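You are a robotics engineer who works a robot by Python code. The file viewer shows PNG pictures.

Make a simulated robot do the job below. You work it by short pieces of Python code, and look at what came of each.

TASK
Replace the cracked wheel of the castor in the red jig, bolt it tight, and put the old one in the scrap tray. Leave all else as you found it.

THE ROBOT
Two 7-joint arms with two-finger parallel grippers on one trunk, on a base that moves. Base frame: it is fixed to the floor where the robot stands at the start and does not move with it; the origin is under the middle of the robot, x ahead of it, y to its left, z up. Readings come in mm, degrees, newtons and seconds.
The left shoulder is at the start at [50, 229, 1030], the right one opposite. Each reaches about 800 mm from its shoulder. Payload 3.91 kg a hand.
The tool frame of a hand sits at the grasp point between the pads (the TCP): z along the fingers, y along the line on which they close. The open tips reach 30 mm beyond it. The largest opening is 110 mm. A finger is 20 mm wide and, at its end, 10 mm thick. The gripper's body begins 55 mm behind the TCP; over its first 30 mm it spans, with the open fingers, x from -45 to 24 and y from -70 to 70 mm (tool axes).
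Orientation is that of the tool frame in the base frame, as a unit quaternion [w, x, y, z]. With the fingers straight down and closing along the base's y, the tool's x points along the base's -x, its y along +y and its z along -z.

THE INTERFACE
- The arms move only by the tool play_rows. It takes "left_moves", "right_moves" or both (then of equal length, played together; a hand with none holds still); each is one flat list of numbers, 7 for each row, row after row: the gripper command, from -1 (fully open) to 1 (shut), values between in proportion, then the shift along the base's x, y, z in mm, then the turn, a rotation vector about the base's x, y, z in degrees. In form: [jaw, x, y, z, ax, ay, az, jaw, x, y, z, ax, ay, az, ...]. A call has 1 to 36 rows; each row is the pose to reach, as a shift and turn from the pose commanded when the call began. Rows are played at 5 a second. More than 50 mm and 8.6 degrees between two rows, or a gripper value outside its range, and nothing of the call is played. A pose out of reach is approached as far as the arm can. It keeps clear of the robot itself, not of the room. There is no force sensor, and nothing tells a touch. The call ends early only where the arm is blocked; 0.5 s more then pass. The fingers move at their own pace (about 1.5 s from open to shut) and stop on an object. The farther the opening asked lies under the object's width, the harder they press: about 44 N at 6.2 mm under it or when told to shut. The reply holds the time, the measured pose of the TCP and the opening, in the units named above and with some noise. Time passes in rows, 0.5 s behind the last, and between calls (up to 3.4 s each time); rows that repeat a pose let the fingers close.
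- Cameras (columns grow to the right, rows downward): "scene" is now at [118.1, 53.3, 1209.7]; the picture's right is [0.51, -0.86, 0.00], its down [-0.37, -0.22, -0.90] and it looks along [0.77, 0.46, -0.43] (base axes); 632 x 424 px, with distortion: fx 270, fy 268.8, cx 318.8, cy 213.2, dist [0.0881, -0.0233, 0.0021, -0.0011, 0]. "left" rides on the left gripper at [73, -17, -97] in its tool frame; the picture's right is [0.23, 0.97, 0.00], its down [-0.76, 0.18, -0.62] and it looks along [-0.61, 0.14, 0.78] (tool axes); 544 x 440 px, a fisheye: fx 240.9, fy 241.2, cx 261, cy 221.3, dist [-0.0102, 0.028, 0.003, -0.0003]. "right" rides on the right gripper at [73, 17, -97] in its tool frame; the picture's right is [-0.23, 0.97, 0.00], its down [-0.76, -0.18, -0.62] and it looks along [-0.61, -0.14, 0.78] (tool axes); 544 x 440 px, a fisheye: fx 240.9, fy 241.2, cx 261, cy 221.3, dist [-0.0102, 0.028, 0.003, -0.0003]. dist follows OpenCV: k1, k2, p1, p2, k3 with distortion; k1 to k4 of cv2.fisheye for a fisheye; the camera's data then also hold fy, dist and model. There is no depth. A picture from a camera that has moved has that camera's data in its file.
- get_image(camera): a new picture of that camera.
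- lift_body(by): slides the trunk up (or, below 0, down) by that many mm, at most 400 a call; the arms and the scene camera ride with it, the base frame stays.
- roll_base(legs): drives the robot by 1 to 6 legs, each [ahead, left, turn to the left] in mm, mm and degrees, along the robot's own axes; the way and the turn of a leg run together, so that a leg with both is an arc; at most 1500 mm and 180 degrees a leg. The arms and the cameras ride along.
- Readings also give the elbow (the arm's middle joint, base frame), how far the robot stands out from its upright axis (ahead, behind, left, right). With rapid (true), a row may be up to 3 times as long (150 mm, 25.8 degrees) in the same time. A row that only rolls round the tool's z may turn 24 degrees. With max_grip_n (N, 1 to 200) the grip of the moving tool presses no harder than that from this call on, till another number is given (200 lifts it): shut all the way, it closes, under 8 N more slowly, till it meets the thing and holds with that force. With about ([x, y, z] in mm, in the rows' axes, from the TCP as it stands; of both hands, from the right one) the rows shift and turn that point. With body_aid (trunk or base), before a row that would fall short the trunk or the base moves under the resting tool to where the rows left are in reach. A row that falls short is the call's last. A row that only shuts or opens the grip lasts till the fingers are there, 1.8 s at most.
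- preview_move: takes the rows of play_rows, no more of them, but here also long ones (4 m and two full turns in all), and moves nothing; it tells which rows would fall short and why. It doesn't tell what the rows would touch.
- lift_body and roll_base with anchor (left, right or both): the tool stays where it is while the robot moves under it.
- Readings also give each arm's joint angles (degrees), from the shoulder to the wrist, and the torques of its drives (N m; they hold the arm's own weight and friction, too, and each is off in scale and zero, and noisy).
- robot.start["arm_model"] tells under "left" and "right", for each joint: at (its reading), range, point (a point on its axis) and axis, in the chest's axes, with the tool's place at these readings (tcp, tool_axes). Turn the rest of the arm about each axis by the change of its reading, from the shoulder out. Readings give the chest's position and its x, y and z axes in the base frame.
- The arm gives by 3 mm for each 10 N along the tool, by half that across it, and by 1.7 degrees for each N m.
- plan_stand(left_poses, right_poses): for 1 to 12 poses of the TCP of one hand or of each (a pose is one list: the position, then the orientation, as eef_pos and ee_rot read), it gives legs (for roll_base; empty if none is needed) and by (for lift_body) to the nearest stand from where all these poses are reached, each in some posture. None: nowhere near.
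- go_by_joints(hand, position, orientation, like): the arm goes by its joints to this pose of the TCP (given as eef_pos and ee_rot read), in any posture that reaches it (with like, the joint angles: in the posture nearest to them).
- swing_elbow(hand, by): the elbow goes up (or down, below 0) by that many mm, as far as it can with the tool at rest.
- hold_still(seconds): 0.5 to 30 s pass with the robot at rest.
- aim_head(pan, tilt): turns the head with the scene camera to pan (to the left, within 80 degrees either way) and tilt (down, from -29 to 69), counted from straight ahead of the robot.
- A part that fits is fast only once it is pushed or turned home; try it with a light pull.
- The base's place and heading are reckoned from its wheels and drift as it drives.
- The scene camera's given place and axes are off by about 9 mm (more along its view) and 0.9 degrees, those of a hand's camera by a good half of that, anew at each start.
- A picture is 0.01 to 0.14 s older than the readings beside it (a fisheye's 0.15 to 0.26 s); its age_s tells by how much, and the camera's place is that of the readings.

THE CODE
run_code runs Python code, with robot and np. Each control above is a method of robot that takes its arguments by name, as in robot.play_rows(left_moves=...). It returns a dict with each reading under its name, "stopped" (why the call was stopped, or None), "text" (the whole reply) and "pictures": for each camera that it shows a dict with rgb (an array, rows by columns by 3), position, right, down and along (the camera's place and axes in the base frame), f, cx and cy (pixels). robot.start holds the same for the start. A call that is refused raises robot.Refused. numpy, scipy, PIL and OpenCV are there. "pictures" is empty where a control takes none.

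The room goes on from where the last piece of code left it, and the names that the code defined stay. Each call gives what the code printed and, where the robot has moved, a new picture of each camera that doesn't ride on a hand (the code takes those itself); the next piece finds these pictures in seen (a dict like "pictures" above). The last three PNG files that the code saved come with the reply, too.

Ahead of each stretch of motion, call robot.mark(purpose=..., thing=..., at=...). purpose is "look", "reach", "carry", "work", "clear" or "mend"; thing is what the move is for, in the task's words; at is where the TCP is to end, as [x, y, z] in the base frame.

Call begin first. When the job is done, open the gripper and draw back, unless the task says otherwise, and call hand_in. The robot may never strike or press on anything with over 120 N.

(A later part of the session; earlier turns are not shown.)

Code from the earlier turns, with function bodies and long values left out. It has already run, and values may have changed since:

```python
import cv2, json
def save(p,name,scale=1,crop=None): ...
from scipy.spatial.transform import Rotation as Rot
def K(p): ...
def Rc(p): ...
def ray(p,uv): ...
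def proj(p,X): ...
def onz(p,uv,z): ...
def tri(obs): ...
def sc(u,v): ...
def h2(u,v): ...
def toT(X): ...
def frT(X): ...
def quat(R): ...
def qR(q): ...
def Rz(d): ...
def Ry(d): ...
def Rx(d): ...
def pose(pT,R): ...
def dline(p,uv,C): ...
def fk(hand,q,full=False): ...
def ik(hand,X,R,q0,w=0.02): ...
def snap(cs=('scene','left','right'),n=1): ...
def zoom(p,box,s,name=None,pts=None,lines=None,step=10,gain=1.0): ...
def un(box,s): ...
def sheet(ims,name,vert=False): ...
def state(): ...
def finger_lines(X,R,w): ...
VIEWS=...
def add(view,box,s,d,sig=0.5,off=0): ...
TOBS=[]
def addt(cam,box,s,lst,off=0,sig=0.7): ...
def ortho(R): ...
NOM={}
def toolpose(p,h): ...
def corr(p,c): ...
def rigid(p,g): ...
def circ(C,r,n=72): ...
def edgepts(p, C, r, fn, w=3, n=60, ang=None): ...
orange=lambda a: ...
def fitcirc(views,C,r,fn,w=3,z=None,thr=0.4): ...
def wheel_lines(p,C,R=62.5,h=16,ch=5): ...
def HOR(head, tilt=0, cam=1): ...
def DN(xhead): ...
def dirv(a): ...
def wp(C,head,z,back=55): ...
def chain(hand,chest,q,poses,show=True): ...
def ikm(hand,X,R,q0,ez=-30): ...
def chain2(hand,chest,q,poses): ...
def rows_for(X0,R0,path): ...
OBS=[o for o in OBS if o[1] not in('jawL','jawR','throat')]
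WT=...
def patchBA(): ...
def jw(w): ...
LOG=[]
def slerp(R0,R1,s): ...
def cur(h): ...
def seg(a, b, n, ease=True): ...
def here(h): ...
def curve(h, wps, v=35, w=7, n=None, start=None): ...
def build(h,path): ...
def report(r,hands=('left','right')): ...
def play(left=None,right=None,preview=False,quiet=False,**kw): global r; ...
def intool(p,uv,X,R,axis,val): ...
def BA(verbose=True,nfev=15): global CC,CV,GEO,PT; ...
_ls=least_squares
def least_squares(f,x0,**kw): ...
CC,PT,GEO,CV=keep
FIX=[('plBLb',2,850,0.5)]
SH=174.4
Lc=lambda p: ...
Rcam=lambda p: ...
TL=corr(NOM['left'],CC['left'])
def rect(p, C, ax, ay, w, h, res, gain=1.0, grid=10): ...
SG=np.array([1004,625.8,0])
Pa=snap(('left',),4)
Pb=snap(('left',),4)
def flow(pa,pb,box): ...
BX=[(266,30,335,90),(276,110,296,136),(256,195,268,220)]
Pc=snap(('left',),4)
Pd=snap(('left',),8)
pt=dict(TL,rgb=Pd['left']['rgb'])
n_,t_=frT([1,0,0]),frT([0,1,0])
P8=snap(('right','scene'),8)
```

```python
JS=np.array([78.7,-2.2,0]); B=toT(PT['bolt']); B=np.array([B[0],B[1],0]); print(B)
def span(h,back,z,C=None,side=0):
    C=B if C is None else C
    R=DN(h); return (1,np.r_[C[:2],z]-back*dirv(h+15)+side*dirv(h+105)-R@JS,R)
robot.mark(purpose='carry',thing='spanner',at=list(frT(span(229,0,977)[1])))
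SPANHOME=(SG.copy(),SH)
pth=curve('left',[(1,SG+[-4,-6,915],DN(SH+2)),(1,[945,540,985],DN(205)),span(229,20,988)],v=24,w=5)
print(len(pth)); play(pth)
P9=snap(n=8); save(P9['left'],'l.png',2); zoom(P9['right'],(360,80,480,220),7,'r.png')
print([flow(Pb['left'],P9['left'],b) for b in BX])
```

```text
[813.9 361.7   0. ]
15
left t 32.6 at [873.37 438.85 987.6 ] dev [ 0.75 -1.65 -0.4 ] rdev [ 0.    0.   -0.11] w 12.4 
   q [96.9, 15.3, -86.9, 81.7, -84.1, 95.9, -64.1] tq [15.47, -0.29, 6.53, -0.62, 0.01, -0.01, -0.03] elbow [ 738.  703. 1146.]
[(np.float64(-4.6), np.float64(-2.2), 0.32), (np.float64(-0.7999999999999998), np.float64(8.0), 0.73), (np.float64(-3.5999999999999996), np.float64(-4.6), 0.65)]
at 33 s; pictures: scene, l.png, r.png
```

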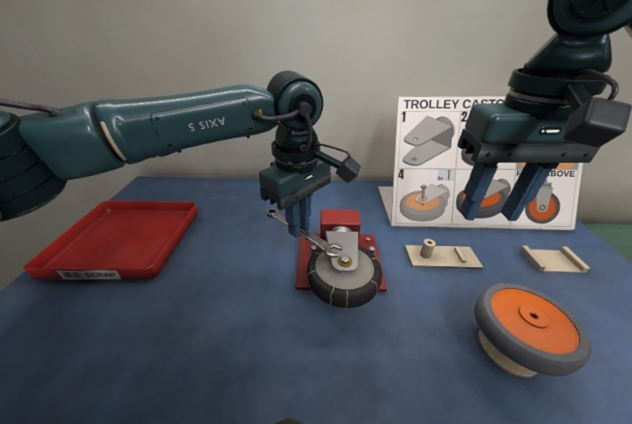

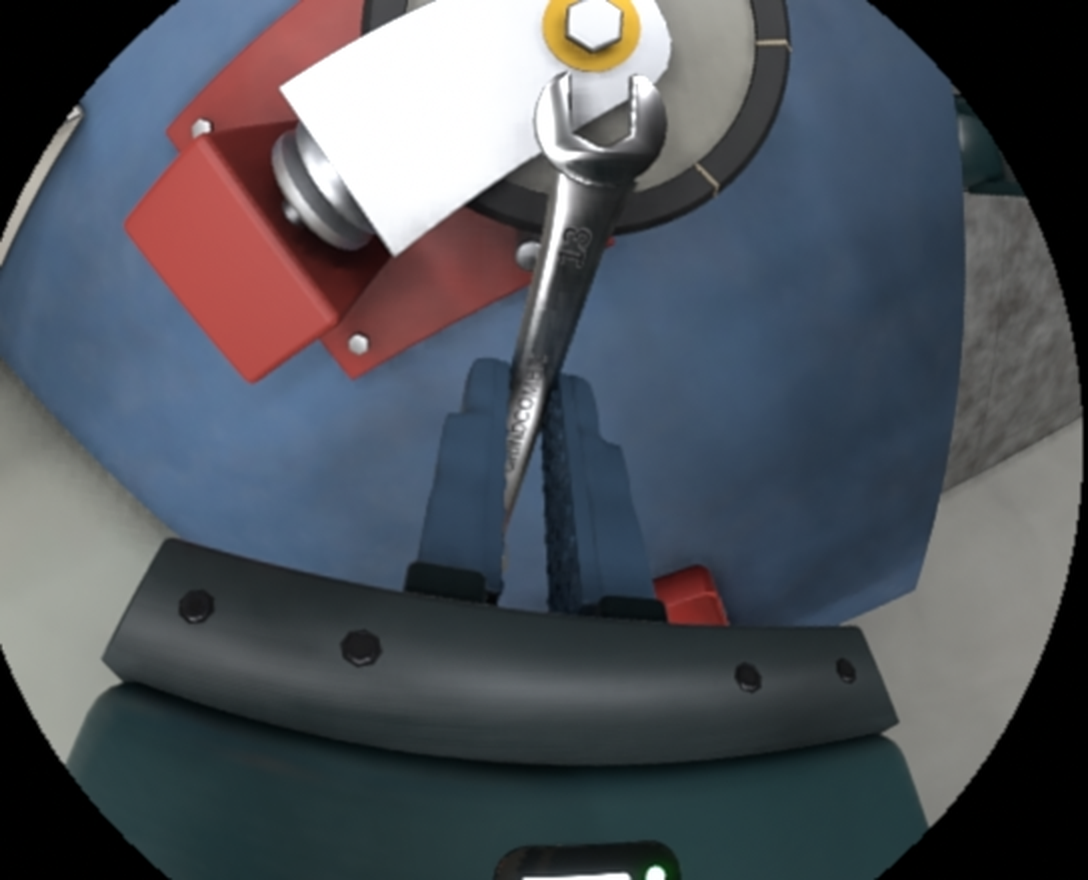

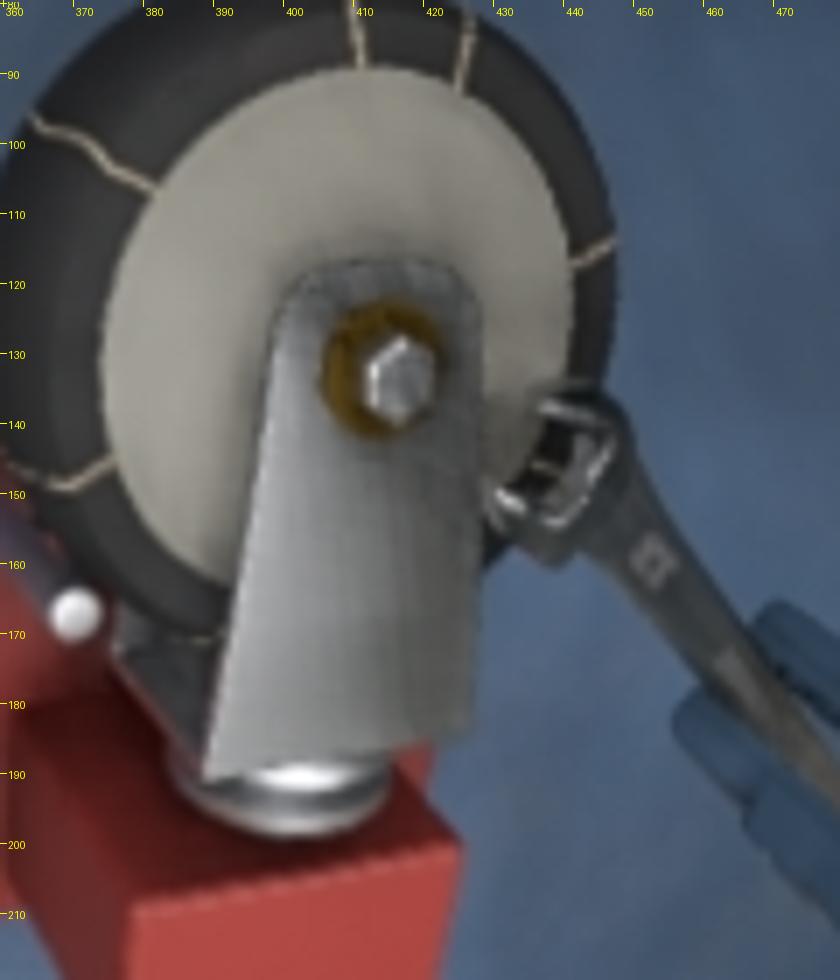

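```python
pt=dict(TL,rgb=P9['left']['rgb'])
sheet([rect(pt,[82,-3,24.9],[1,0,0],[0,-1,0],44,44,0.06,1.0,5),rect(pt,[98,-7,988-950.6],[1,0,0],[0,-1,0],44,44,0.06,1.0,5)],'s.png')
zoom(P9['left'],(55,0,405,200),4,'l.png',pts=proj(Lc(P9['left']),np.array(list(PT.values()))))
print(toT(toolpose(P9['left'],'left')[0]))
```

```text
[872.3 439.6 988.7]
at 33 s; pictures: s.png, l.png
```

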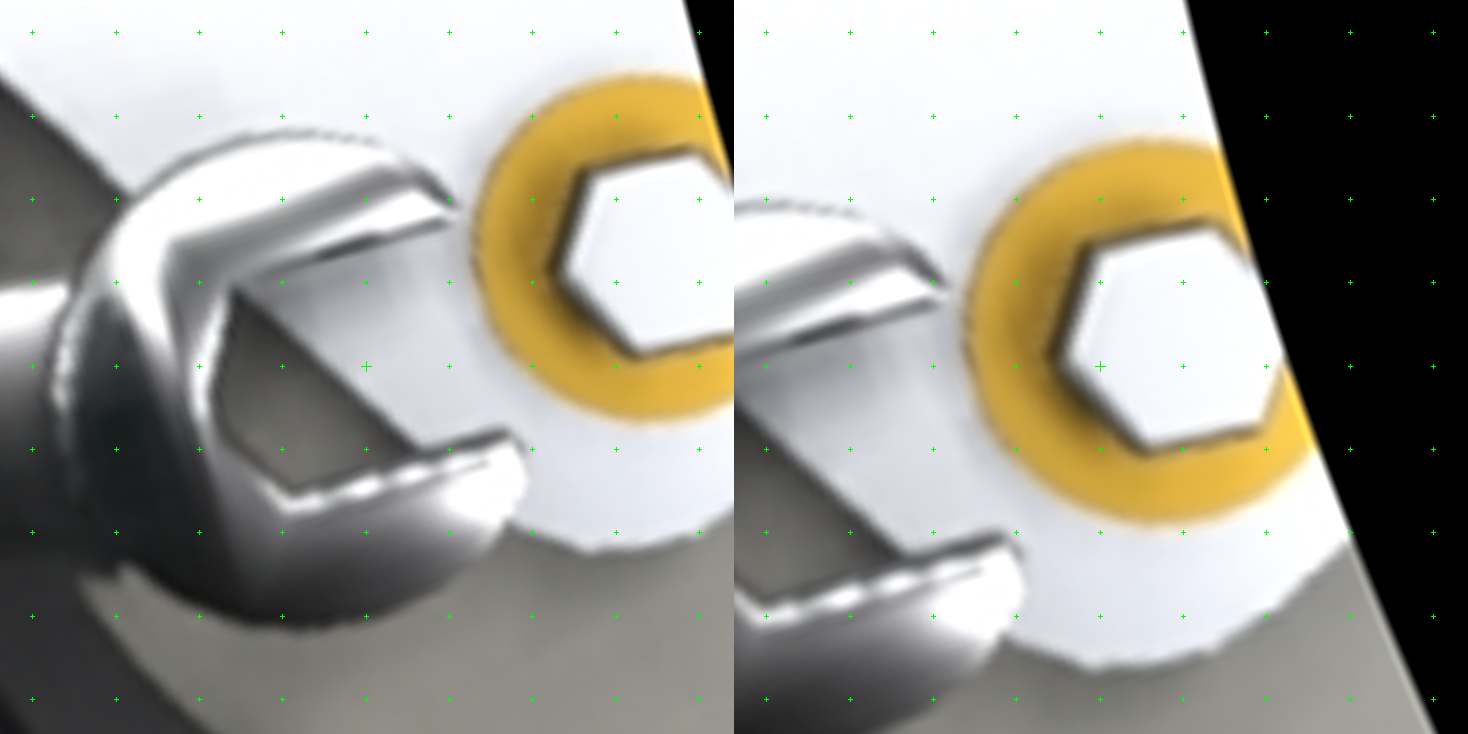

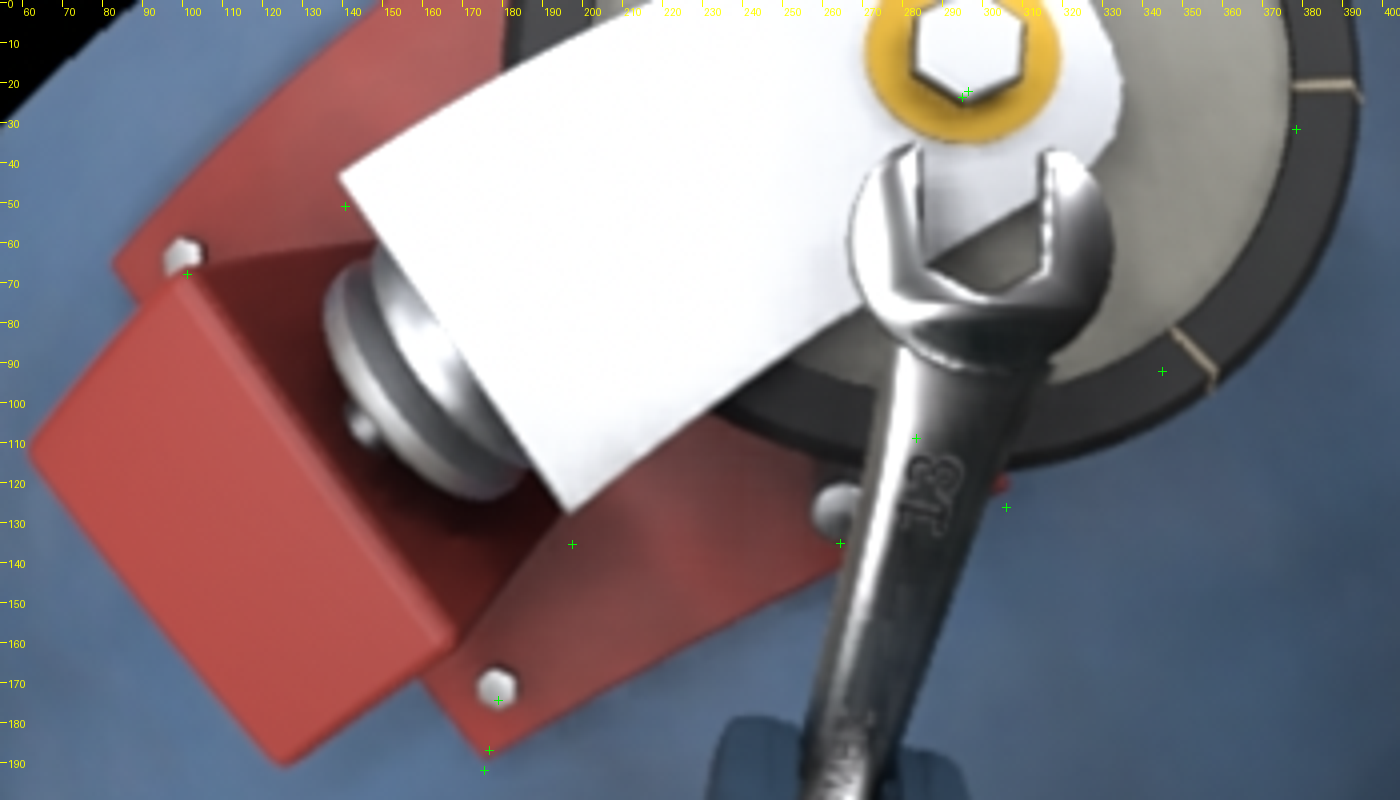

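```python
P10=snap(n=8)
print(P9['left']['position'],P10['left']['position'],P10['left']['age_s'])
print([flow(P9['left'],P10['left'],b) for b in [(170,160,190,182),(185,115,205,135),(340,75,365,100)]])
zoom(P10['left'],(55,0,405,200),4,'l.png',pts=proj(Lc(P10['left']),np.array(list(PT.values()))))
zoom(P10['scene'],(255,185,385,310),8,'s.png',pts=proj(corr(P10['scene'],CC['scene']),np.array(list(PT.values()))))
```

```text
[ 735.4  546.7 1085.7] [ 735.4  546.7 1085.7] 0.181
[(np.float64(0.0), np.float64(0.0), 1.0), (np.float64(0.0), np.float64(0.0), 1.0), (np.float64(0.0), np.float64(0.0), 1.0)]
at 33 s; pictures: l.png, s.png
```

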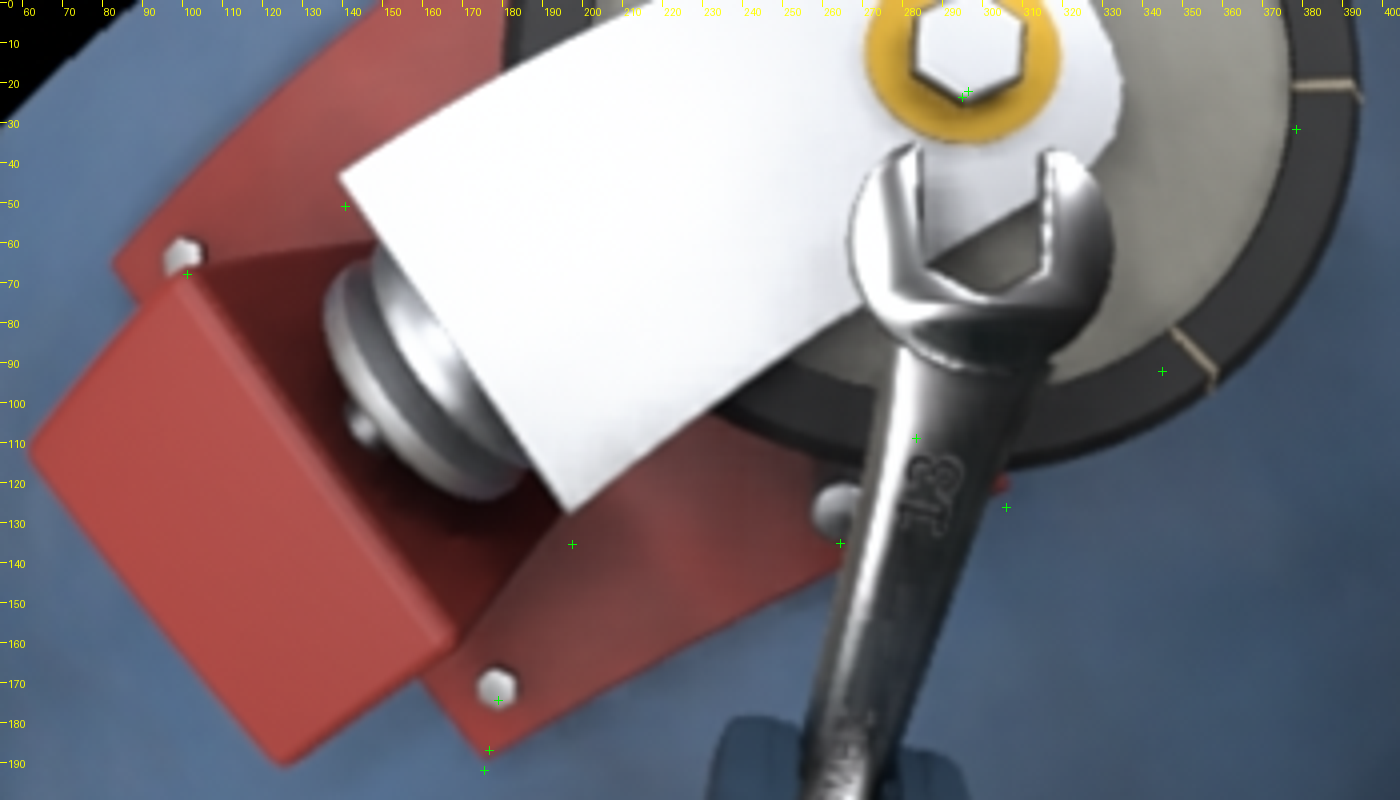

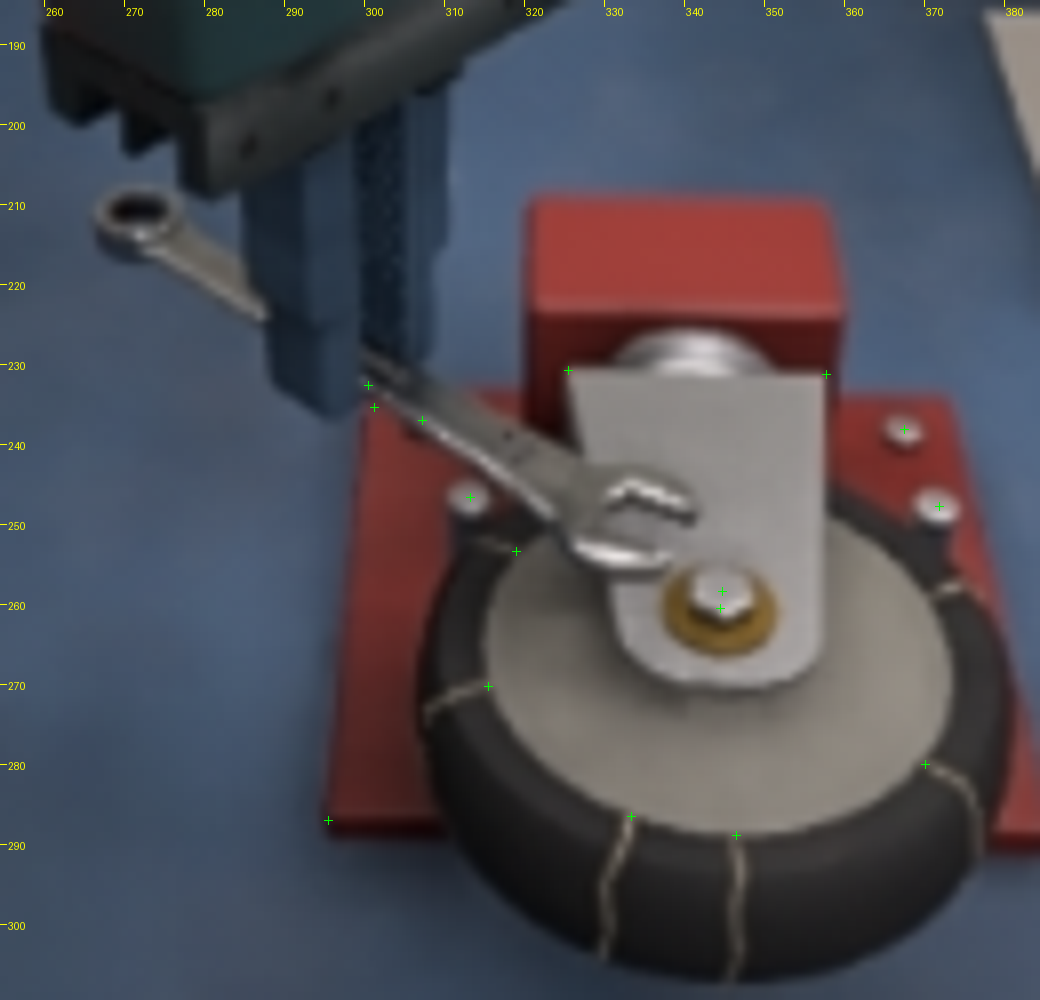

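```python
def prof(s):
    # smooth start, long soft tail
    s=np.clip(s,0,1); return 1-(1-s)**3*(1+2.2*s)
def seg(a,b,n,ease=True):
    out=[]
    for i in range(1,n+1):
        s=prof(i/n) if ease else i/n
        out.append((a[0]+s*(b[0]-a[0]),np.array(a[1])+s*(np.array(b[1])-np.array(a[1])),slerp(a[2],b[2],s)))
    return out
def curve(h,wps,v=35,w=7,n=None,start=None,tail=True):
    from scipy.interpolate import PchipInterpolator
    W=[start or here(h)]+[(a,np.array(b,float),c) for a,b,c in wps]
    d=[max(np.linalg.norm(W[i+1][1]-W[i][1])/v,np.degrees(np.linalg.norm(Rot.from_matrix(W[i+1][2]@W[i][2].T).as_rotvec()))/w,0.3) for i in range(len(W)-1)]
    T=np.r_[0,np.cumsum(d)]; f=PchipInterpolator(T,np.array([x[1] for x in W])) if len(W)>2 else (lambda t:W[0][1]+(W[1][1]-W[0][1])*t/T[-1])
    head=[.35,.75]; tl=[.75,.45,.18,.04] if tail else [.7,.35]
    m=max(int(np.ceil(T[-1]-sum(head)-sum(tl))),0) if n is None else n-len(head)-len(tl)
    st=np.cumsum(head+[1]*m+tl); st=st/st[-1]*T[-1]; out=[]
    for t in st:
        k=min(np.searchsorted(T,t,side='right')-1,len(d)-1); u=(t-T[k])/d[k]
        out.append((W[k][0]+u*(W[k+1][0]-W[k][0]),np.array(f(min(t,T[-1]))),slerp(W[k][2],W[k+1][2],u)))
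    return out
play(seg(here('left'),span(229,18,983),4))
P10=snap(n=8)
pt=dict(TL,rgb=P10['left']['rgb'])
sheet([rect(pt,[96,-7,983-950.6],[1,0,0],[0,-1,0],44,44,0.06,1.0,5),zoom(P10['right'],(395,110,465,175),11,gain=1.5)],'s.png')
zoom(P10['left'],(55,0,405,200),4,'l.png',pts=proj(Lc(P10['left']),np.array(list(PT.values()))))
print(toT(toolpose(P10['left'],'left')[0]))
```

```text
left t 33.8 at [871.5  438.75 982.9 ] dev [-0.24  0.06 -0.1 ] rdev [ 0.07  0.14 -0.26] w 12.4 
   q [96.7, 15.2, -88.1, 82.0, -84.0, 94.5, -64.0] tq [14.94, 0.17, 6.55, -0.18, -0.07, -0.06, 0.05] elbow [ 739.  704. 1148.]
[871.9 437.  982.7]
at 34 s; pictures: scene, s.png, l.png
```

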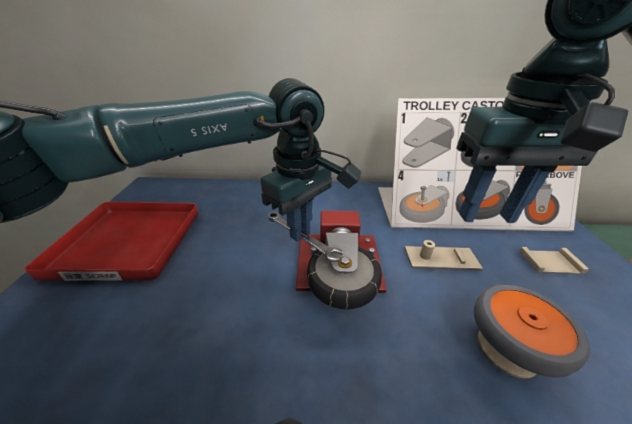

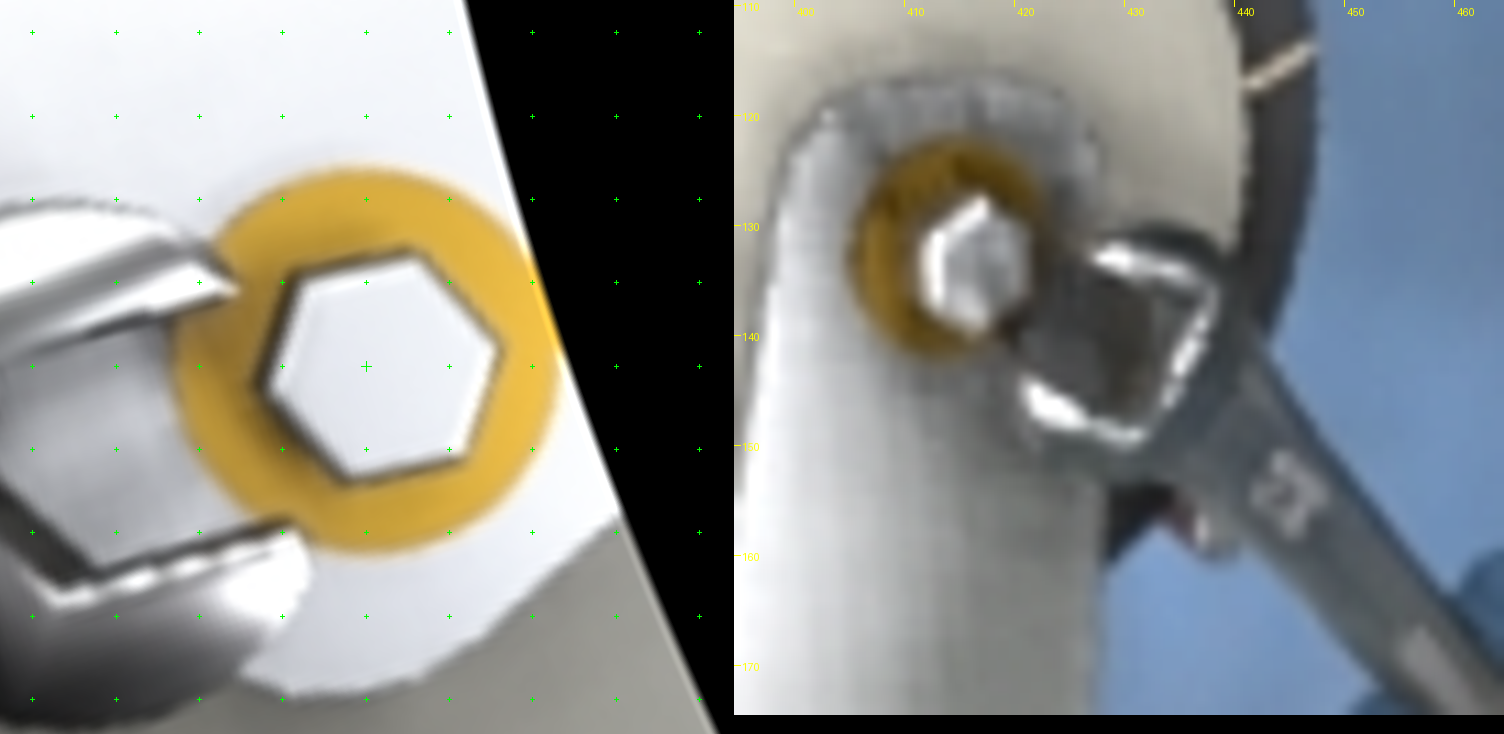

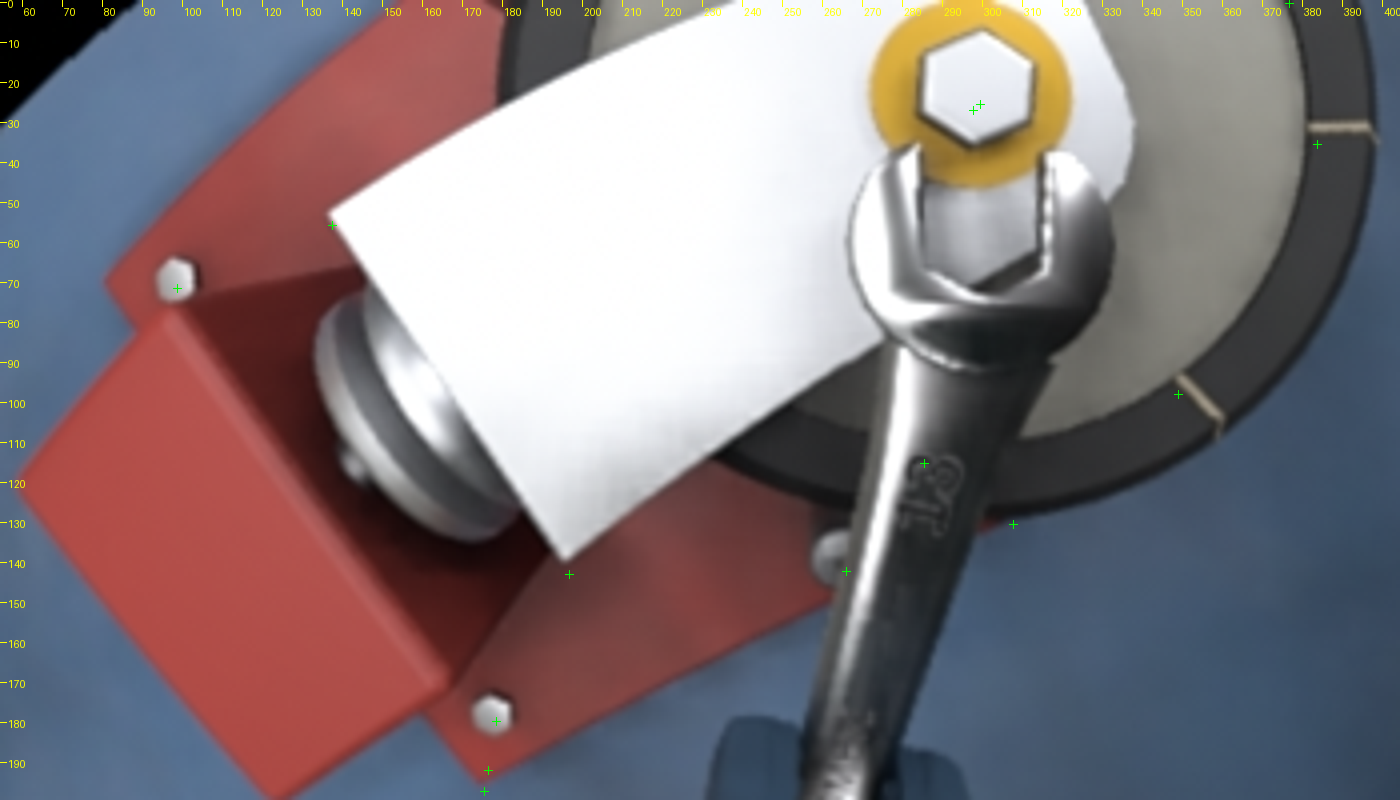

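```python
LOOSE={'l7':6,'l4':4,'r4':5,'l3':2}
import types
def BA(verbose=True):
    global CC,PT,GEO,CV
    names=sorted({o[1] for o in OBS}); names=[n for n in names if sum(o[1]==n for o in OBS)>=2]
    X0=[PT[n] if n in PT else tri([(corr(VIEWS[o[0]][0],CC[VIEWS[o[0]][1]]),o[2]) for o in OBS if o[1]==n])[0] for n in names]
    vs=list(VIEWS); cams=['scene','left','right']; ng=2
    x0=np.r_[np.concatenate([CC[c] for c in cams]),np.zeros(3*ng),GEO,np.zeros(6*len(vs)),np.ravel(X0)]
    a=18+3*ng;b=a+6;c=b+6*len(vs)
    SV=np.array([np.array([.7*LOOSE.get(v,1)]*3+[.12*LOOSE.get(v,1)**.5]*3) for v in vs])
    def unpack(x):
        cc={k:x[6*i:6*i+6] for i,k in enumerate(cams)}; g=x[18:a].reshape(-1,3); geo=x[a:b]; vn=x[b:c].reshape(-1,6)
        cv={v:rigid(corr(VIEWS[v][0],cc[VIEWS[v][1]]+vn[i]),g[VIEWS[v][2]]) for i,v in enumerate(vs)}
        return cc,g,geo,vn,cv,dict(zip(names,x[c:].reshape(-1,3)))
    def tp(key,geo):
        if key[0]=='tip': return np.array([key[1]*geo[1],key[2]+np.sign(key[2])*geo[0],29.8])
        if key[0]=='xyz': return np.array(key[1])
        return np.array([geo[2],key[2]*geo[3+key[1]],geo[5]])
    byv={v:[o for o in OBS if o[0]==v and o[1] in names] for v in vs}
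    def f(x,rep=False):
        cc,g,geo,vn,cv,pt=unpack(x); r=[]
        for v in vs:
            if not byv[v]: continue
            e=proj(cv[v],np.array([pt[o[1]] for o in byv[v]]))-np.array([o[2] for o in byv[v]])
            r.append((e/np.array([o[3] for o in byv[v]])[:,None]).ravel())
            if rep: print(v,'%.2f'%np.sqrt((e**2).mean()),[(o[1],ee) for o,ee in zip(byv[v],e) if np.abs(ee).max()>2*o[3]],vn[vs.index(v)]*[1,1,1,10,10,10])
        for h in ('left','right'):
            T=[o for o in TOBS if o[0]==h]
            e=proj(corr(NOM[h],cc[h]),np.array([tp(o[1],geo) for o in T]))-np.array([o[2] for o in T]); r.append((e/np.array([o[3] for o in T])[:,None]).ravel())
            if rep: print(h,e.ravel())
        for v,hv,h,key,uv in WT:
            X,R=toolpose(VIEWS[hv][0],h); e=proj(cv[v],X+R@tp(key,geo))-uv; r.append(e/1.0)
        r.append(cc['scene']/[6,6,14,.6,.6,.6]); r+= [cc[h]/[4,6,9,.4,.4,.4] for h in ('left','right')]
        for i in range(ng): r.append(g[i]/([.01,.01,.001] if i==1 else [10,10,.6]))
        r.append([(geo[0]-.5)/.7,(geo[1]-9.7)/.4]); r.append((vn/SV).ravel())
        for n,ax,val,sg in FIX:
            if n in pt: r.append([(pt[n][ax]-val)/sg])
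        return np.concatenate(r)
    s=_ls(f,x0,method='lm',xtol=1e-6,ftol=1e-4,x_scale='jac')
    CC,g,GEO,vn,CV,PT=unpack(s.x)
    sd=np.sqrt(np.diag(np.linalg.inv(s.jac.T@s.jac)))
    if verbose:
        f(s.x,True)
        with np.printoptions(precision=2): print(CC,g,GEO)
    return dict(zip(names,sd[c:].reshape(-1,3)))
VIEWS['l10']=(P10['left'],'left',1);VIEWS['l9']=(P9['left'],'left',1);LOOSE['l9']=10
VIEWS['r9']=(P9['right'],'right',1);VIEWS['s9']=(P9['scene'],'scene',1)
add('l10',(55,0),4,dict(bolt=(978,85),washer=(971,93),forkBR=(327,212),forkBL=(566,561),scrL=(492,714),scrR=(176,280),cA=(1177,374),cB=(1308,128),plBL=(485,783),plBR=(104,281)),0.6)
add('l9',(55,0),4,dict(bolt=(969,45),washer=(963,53),forkBR=(338,175),forkBL=(570,514),scrL=(496,687),scrR=(183,258),cA=(1171,329),cB=(1293,87),plBL=(490,758),plBR=(110,265)),0.6)
add('r9',(360,80),7,dict(bolt=(402,380),washer=(384,370),pinR=(76,615),forkBR=(204,782),forkBL=(472,735),cC=(363,68),cB=(461,93),cA=(574,265),cD=(158,193)),0.6)
add('s9',(255,185),8,dict(bolt=(722,591),washer=(719,609),pinR=(936,507),pinL=(468,497),forkBL=(566,368),forkBR=(827,376),scrR=(903,430),cA=(487,687),cB=(631,817),cC=(736,835),cD=(928,765),plBR=(951,398)),0.5)
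sd=BA()
for n in PT: print(n,toT(PT[n]),sd[n])
TL=corr(NOM['left'],CC['left']); TR=corr(NOM['right'],CC['right'])
```

```text
s0 0.39 [] [-0.1  0.1  0.  -0.1  0.4 -0.1]
l0 0.30 [] [-0.1 -0.1 -0.1 -0.   0.1 -0.4]
r0 0.57 [] [ 0.1  0.2 -0.1  0.5 -0.3 -0.4]
s1 0.22 [] [ 0.1  0.1 -0.3  0.2  0.   0.1]
l1 0.28 [] [-0.   0.1  0.3  0.3 -0.8  1.1]
r1 0.24 [] [-0.3 -0.2 -0.1  0.3  1.1 -0.6]
s2 0.20 [] [-0.  -0.1  0.2  0.1 -0.2  0.2]
l2 0.14 [] [ 0.1 -0.   0.  -0.2 -0.3 -0.2]
r2 0.16 [] [ 0.2  0.1 -0.   0.1 -0.6 -0.1]
l3 0.23 [] [-0.2  0.1  0.1  0.1  0.5 -0.3]
s3 0.29 [] [ 0.1 -0.  -0.  -0.2 -0.2  0.2]
l4 0.31 [] [-0.1 -0.8  0.8 -0.6 -0.2  0.4]
r4 0.22 [] [ 0.3  0.3 -1.1  2.  -0.6 -0.5]
l5 0.22 [] [ 0.4 -0.5  0.  -0.5 -0.4 -0.1]
l7 0.28 [] [ 1.   0.5  1.4 -0.3  0.  -0.9]
l10 0.24 [] [ 0.4  1.7  0.7  1.1 -0.  -0.3]
l9 0.25 [] [-0.2  4.   3.6 -0.1  3.3 -5.5]
r9 0.29 [] [-1.  -0.5 -0.1 -0.4  0.8  1. ]
s9 0.16 [] [ 0.   0.   0.1  0.1 -0.1  0.1]
left [-0.1  0.2 -0.7  1.   1.1  0.1 -0.  -0.2 -0.4 -0.2 -0.1 -0.2  0.5  0.1
  0.3 -0.4 -0.1 -0.3 -0.2 -0.3  1.  -0.3 -0.4  0.   3.   0.8 -1.3 -0.9
 -2.6 -1.4]
right [-0.1  0.   0.1 -0.1  0.3  0.1  0.2 -0.8  0.7 -0.   0.2 -0.  -0.3  0.1
 -0.1  0.5]
{'scene': array([ 8.4 ,  3.55, -8.36,  0.4 , -0.1 ,  1.02]), 'left': array([-1.78, -6.86,  5.51,  0.33, -0.29,  0.35]), 'right': array([-0.33, -4.6 ,  3.07,  0.31, -0.06, -0.05])} [[-4.07  0.37 -0.36]
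 [-0.    0.    0.  ]] [  1.47   9.72  23.37  25.47  46.44 -64.8 ]
G [1028.7  620.9  855.7] [2.5 0.8 3.1]
bolt [813.8 361.7 950.9] [0.6 0.5 0.8]
cA [801.4 408.5 935.2] [0.6 0.5 0.8]
cB [769.7 381.1 935.8] [0.6 0.5 0.7]
cC [765.5 361.6 936.2] [0.6 0.6 0.8]
cD [783.9 323.4 935.4] [0.7 0.6 0.9]
cE [839.8 403.6 935.3] [0.8 0.6 0.9]
forkBL [890.2 392.1 944.5] [0.6 0.5 0.8]
forkBR [890.2 331.8 944.4] [0.7 0.6 0.9]
hBR [956.4  69.2 854. ] [3.  2.2 2.6]
hFR [894.   72.  856.2] [2.5 2.1 2.5]
jawL [917.1 645.  855. ] [0.7 0.6 1.6]
jawR [918.3 630.  854.7] [0.7 0.6 1.6]
labBL [851.  871.9 855.1] [1.4 1.9 2. ]
labBR [850.5 770.7 855.3] [1.3 1.3 1.8]
labTL [851.5 872.2 878.3] [1.4 1.8 1.9]
labTR [851.1 771.1 878.4] [1.3 1.3 1.7]
n13 [960.4 634.9 850.5] [1.7 1.  7.3]
nw [733.7 111.  935.3] [1.  1.1 1.3]
pinL [857.6 414.1 934.1] [0.7 0.6 0.9]
pinR [858.2 309.2 933.5] [0.8 0.6 1. ]
plBL [982.8 446.7 859.2] [0.7 0.7 0.9]
plBLb [983.5 445.4 850.1] [0.8 1.3 0.5]
plBR [987.3 275.9 854. ] [3.1 1.2 3.8]
plFL [829.1 446.  857.8] [0.8 0.6 1.2]
plFR [829.2 276.9 857.6] [1.1 0.8 1.5]
rBL [953.4 -35.2 863.3] [3.3 2.7 3. ]
rBR [ 957.9 -128.   860.6] [4.1 3.7 3.4]
rFR [ 895.  -124.7  863.4] [3.3 3.5 3. ]
ring [1078.3  611.2  856.9] [1.6 0.7 1.5]
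scrL [964.  429.9 862.7] [0.7 0.6 0.9]
scrR [964.8 293.3 861.9] [1.4 0.8 1.7]
tFL [615. 964. 844.] [1.3 4.1 6.7]
tFR [ 615.6 -234.2  848.4] [9.  6.6 9.5]
throat [935.4 638.3 855.8] [0.7 0.6 1.7]
tube [924.9 175.7 890.7] [1.4 1.  1.5]
washer [814.  361.8 945.6] [0.6 0.5 0.8]
at 34 s; pictures: none, as the robot has not moved
```

```python
B=np.array([813.2,361.0,0]); H0=225.5
play(seg(here('left'),span(H0,17,977),5))
def jawview(P,zc,name='s.png',cx=88):
    pt=dict(TL,rgb=P['left']['rgb'])
    sheet([rect(pt,[cx,-4,zc-950.9],[1,0,0],[0,-1,0],44,44,0.06,1.0,5),zoom(P['right'],(395,105,465,175),10,gain=1.5)],name)
P11=snap(n=6); jawview(P11,977)
```

```text
left t 34.9 at [876.25 432.98 976.3 ] dev [ 1.09 -0.49 -0.7 ] rdev [-0.06  0.22  0.21] w 12.4 
   q [96.2, 14.2, -88.4, 80.5, -84.5, 94.1, -67.5] tq [15.07, -0.65, 6.08, -0.44, -0.1, -0.07, -0.02] elbow [ 742.  701. 1145.]
at 35 s; pictures: scene, s.png
```

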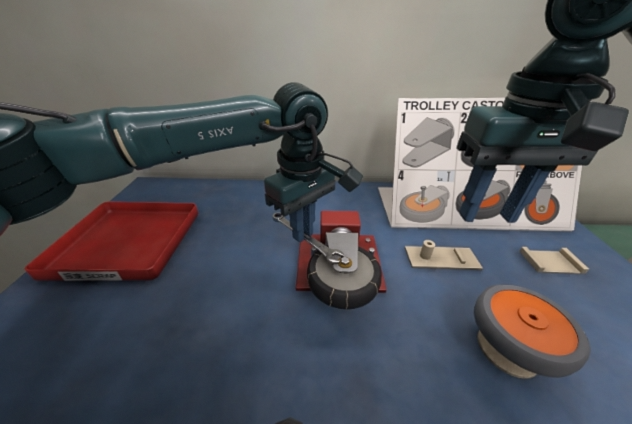

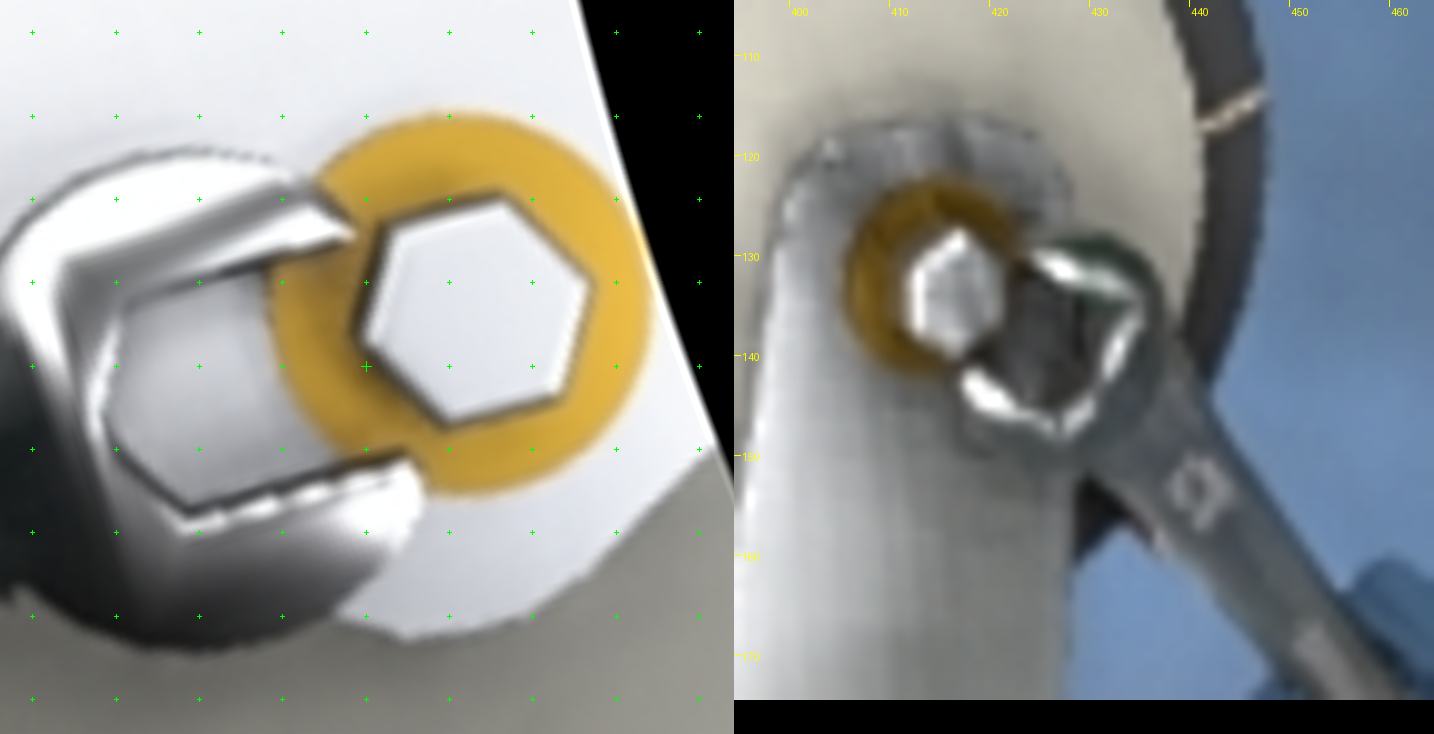

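```python
B=B+0.9*dirv(H0+105)-0.3*dirv(H0+15)
robot.mark(purpose='work',thing='bolt',at=list(frT(span(H0,0,977)[1])))
play([span(H0,b,977) for b in (16,14.5,12.5,9.5,6,3,1.2,0.3,0.2)])
P12=snap(n=6); jawview(P12,977,cx=82)
```

```text
left t 36.8 at [874.81 429.72 975.4 ] dev [ 6.99 11.05 -1.6 ] rdev [ 1.51 -0.27 -0.1 ] w 12.5 
   q [96.5, 12.5, -88.8, 79.8, -85.2, 95.0, -67.1] tq [13.06, -11.76, 9.96, 3.97, 3.45, -3.55, 0.57] elbow [ 740.  693. 1144.]
at 37 s; pictures: scene, s.png
```

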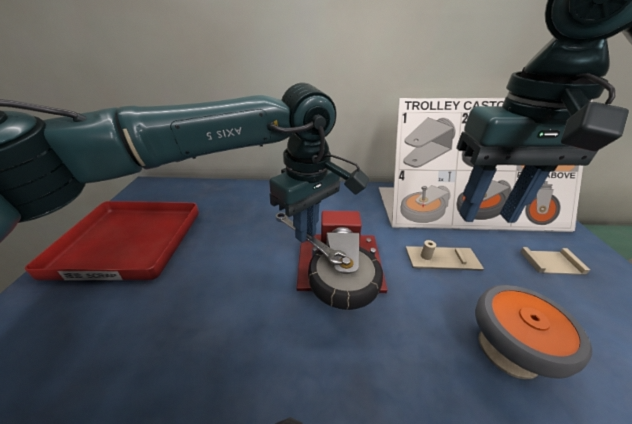

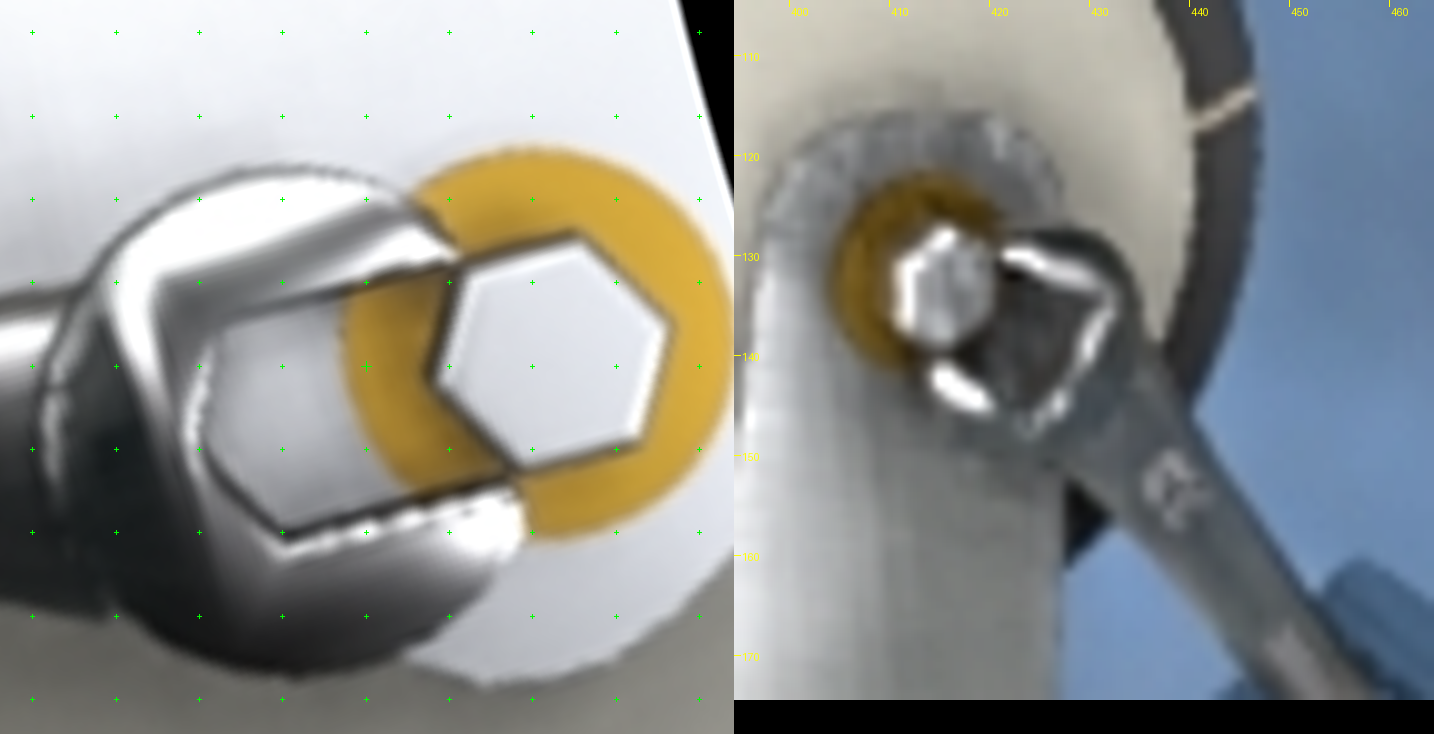

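```python
robot.mark(purpose='mend',thing='bolt',at=list(frT(span(H0,0,977)[1])))
play([span(H0,b,977.3,side=s) for b,s in ((6,0),(11,0),(12.5,.3),(12.3,.9),(11.8,1.5),(11,1.8),(10,1.3),(9.5,.8),(9.3,.7))])
P13=snap(n=6); jawview(P13,977,cx=82)
```

```text
left t 38.8 at [875.29 430.94 977.4 ] dev [2.37 4.7  0.1 ] rdev [ 0.61 -0.06 -0.36] w 12.4 
   q [96.3, 13.3, -88.5, 80.2, -84.8, 94.6, -67.5] tq [15.05, -3.58, 8.01, 1.29, 1.1, -1.6, 0.42] elbow [ 743.  695. 1144.]
at 39 s; pictures: scene, s.png
```

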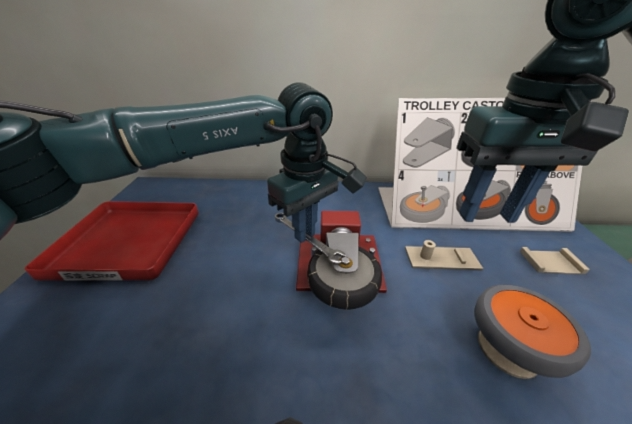

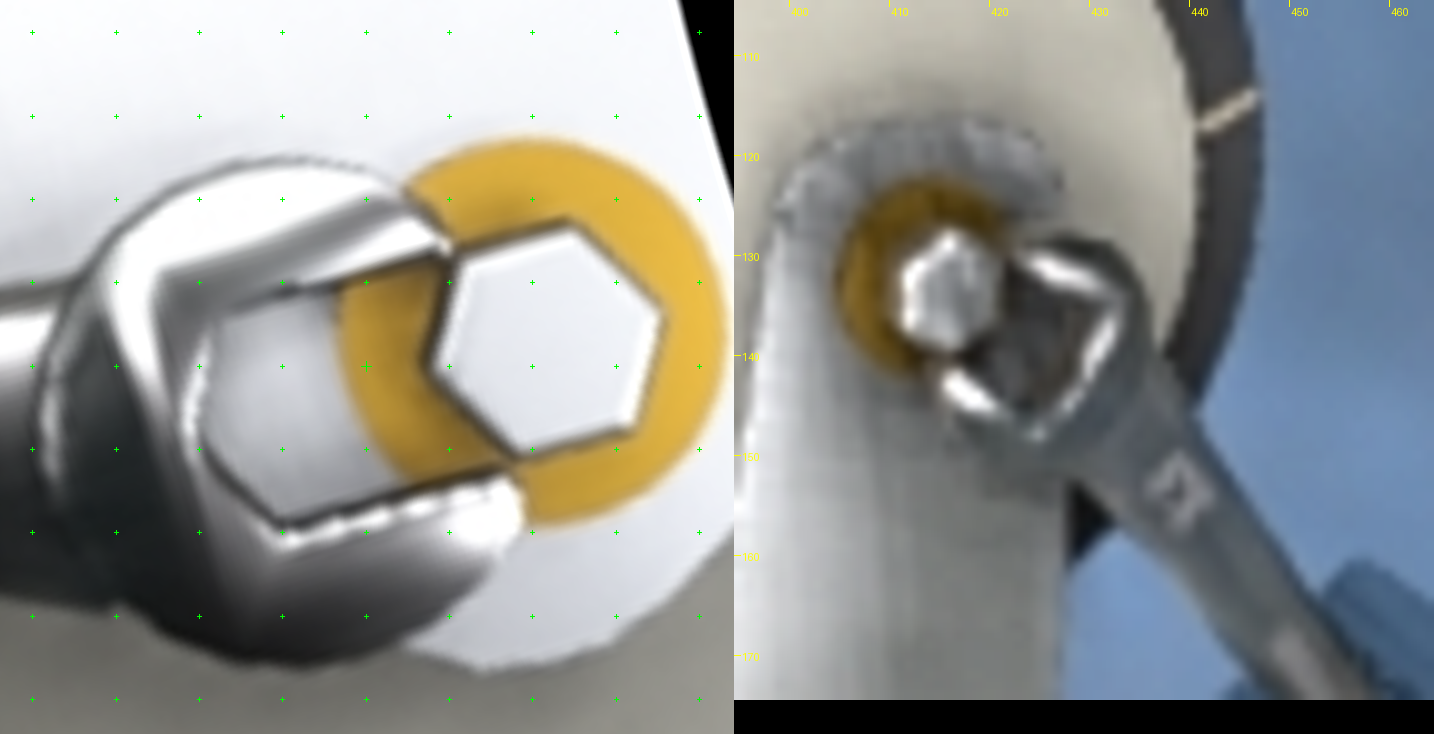

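```python
def force_at(h,rd,t0,ptool,full=False):
    q=rd[h+'_joint angles']; X,R,pts,axs=fk(h,q,True); p=X+R@np.array(ptool,float)
    J=np.array([np.cross(axs[i],(p-pts[i])/1000) for i in range(7)])
    if full: J=np.c_[J,axs]
    dt=np.array(rd[h+'_joint torques'])-np.array(t0); w=1/np.array([.7,.6,.4,.3,.08,.08,.04])
    F=np.linalg.lstsq(J*w[:,None],dt*w,rcond=None)[0]
    return F,(J@F-dt)*w   # force the hand exerts, bench axes
t0=np.mean([LOG[-3][1]['left_joint torques'],LOG[-4][1]['left_joint torques'],LOG[-5][1]['left_joint torques']],0)
for k in (-2,-1):
    for nm,p in (('upper',[87.5,-11.3,27]),('lower',[91,1.8,27])):
        F,e=force_at('left',LOG[k][1],t0,p); print(k,nm,'along',F@dirv(H0+15),'side',F@dirv(H0+105),'z',F[2],e)
    with np.printoptions(precision=2): print(force_at('left',LOG[k][1],t0,[89,-5,27],True)[0])
P13=snap(('left',),16)
pt=dict(TL,rgb=P13['left']['rgb'])
ax=np.array([np.cos(np.radians(15)),-np.sin(np.radians(15)),0]); ay=np.array([-np.sin(np.radians(15)),-np.cos(np.radians(15)),0])
rect(pt,[89,-5,25.5],ax,ay,30,20,0.022,1.0,1).save('s.png'); print(TL['position'])
```

```text
-2 upper along 23.72323723272916 side 2.8027487776499505 z -2.474877397177011 [-0.5  1.3 -0.2 -0.1 -0.1 -0.9 -1. ]
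-2 lower along 23.407317902385373 side 1.3243543010784722 z -2.1615627063567358 [-0.6  1.9 -0.5 -0.1  1.6  2.4  3.6]
[ -8.38 -24.32  -1.67   0.62   0.2   -0.29]
-1 upper along 8.952130987409452 side 2.7102360849293214 z -0.47462895219348017 [-0.6 -1.  -0.  -1.6 -0.4 -1.1 -1.9]
-1 lower along 8.893330016989335 side 2.1612089273336648 z -0.39246279361344083 [-0.6 -0.8 -0.1 -1.6  0.3  0.1 -0.1]
[-5.64 -6.18 -0.34 -0.56 -0.72  0.42]
[ 74.8 -19.2 -88.4]
at 39 s; pictures: s.png
```

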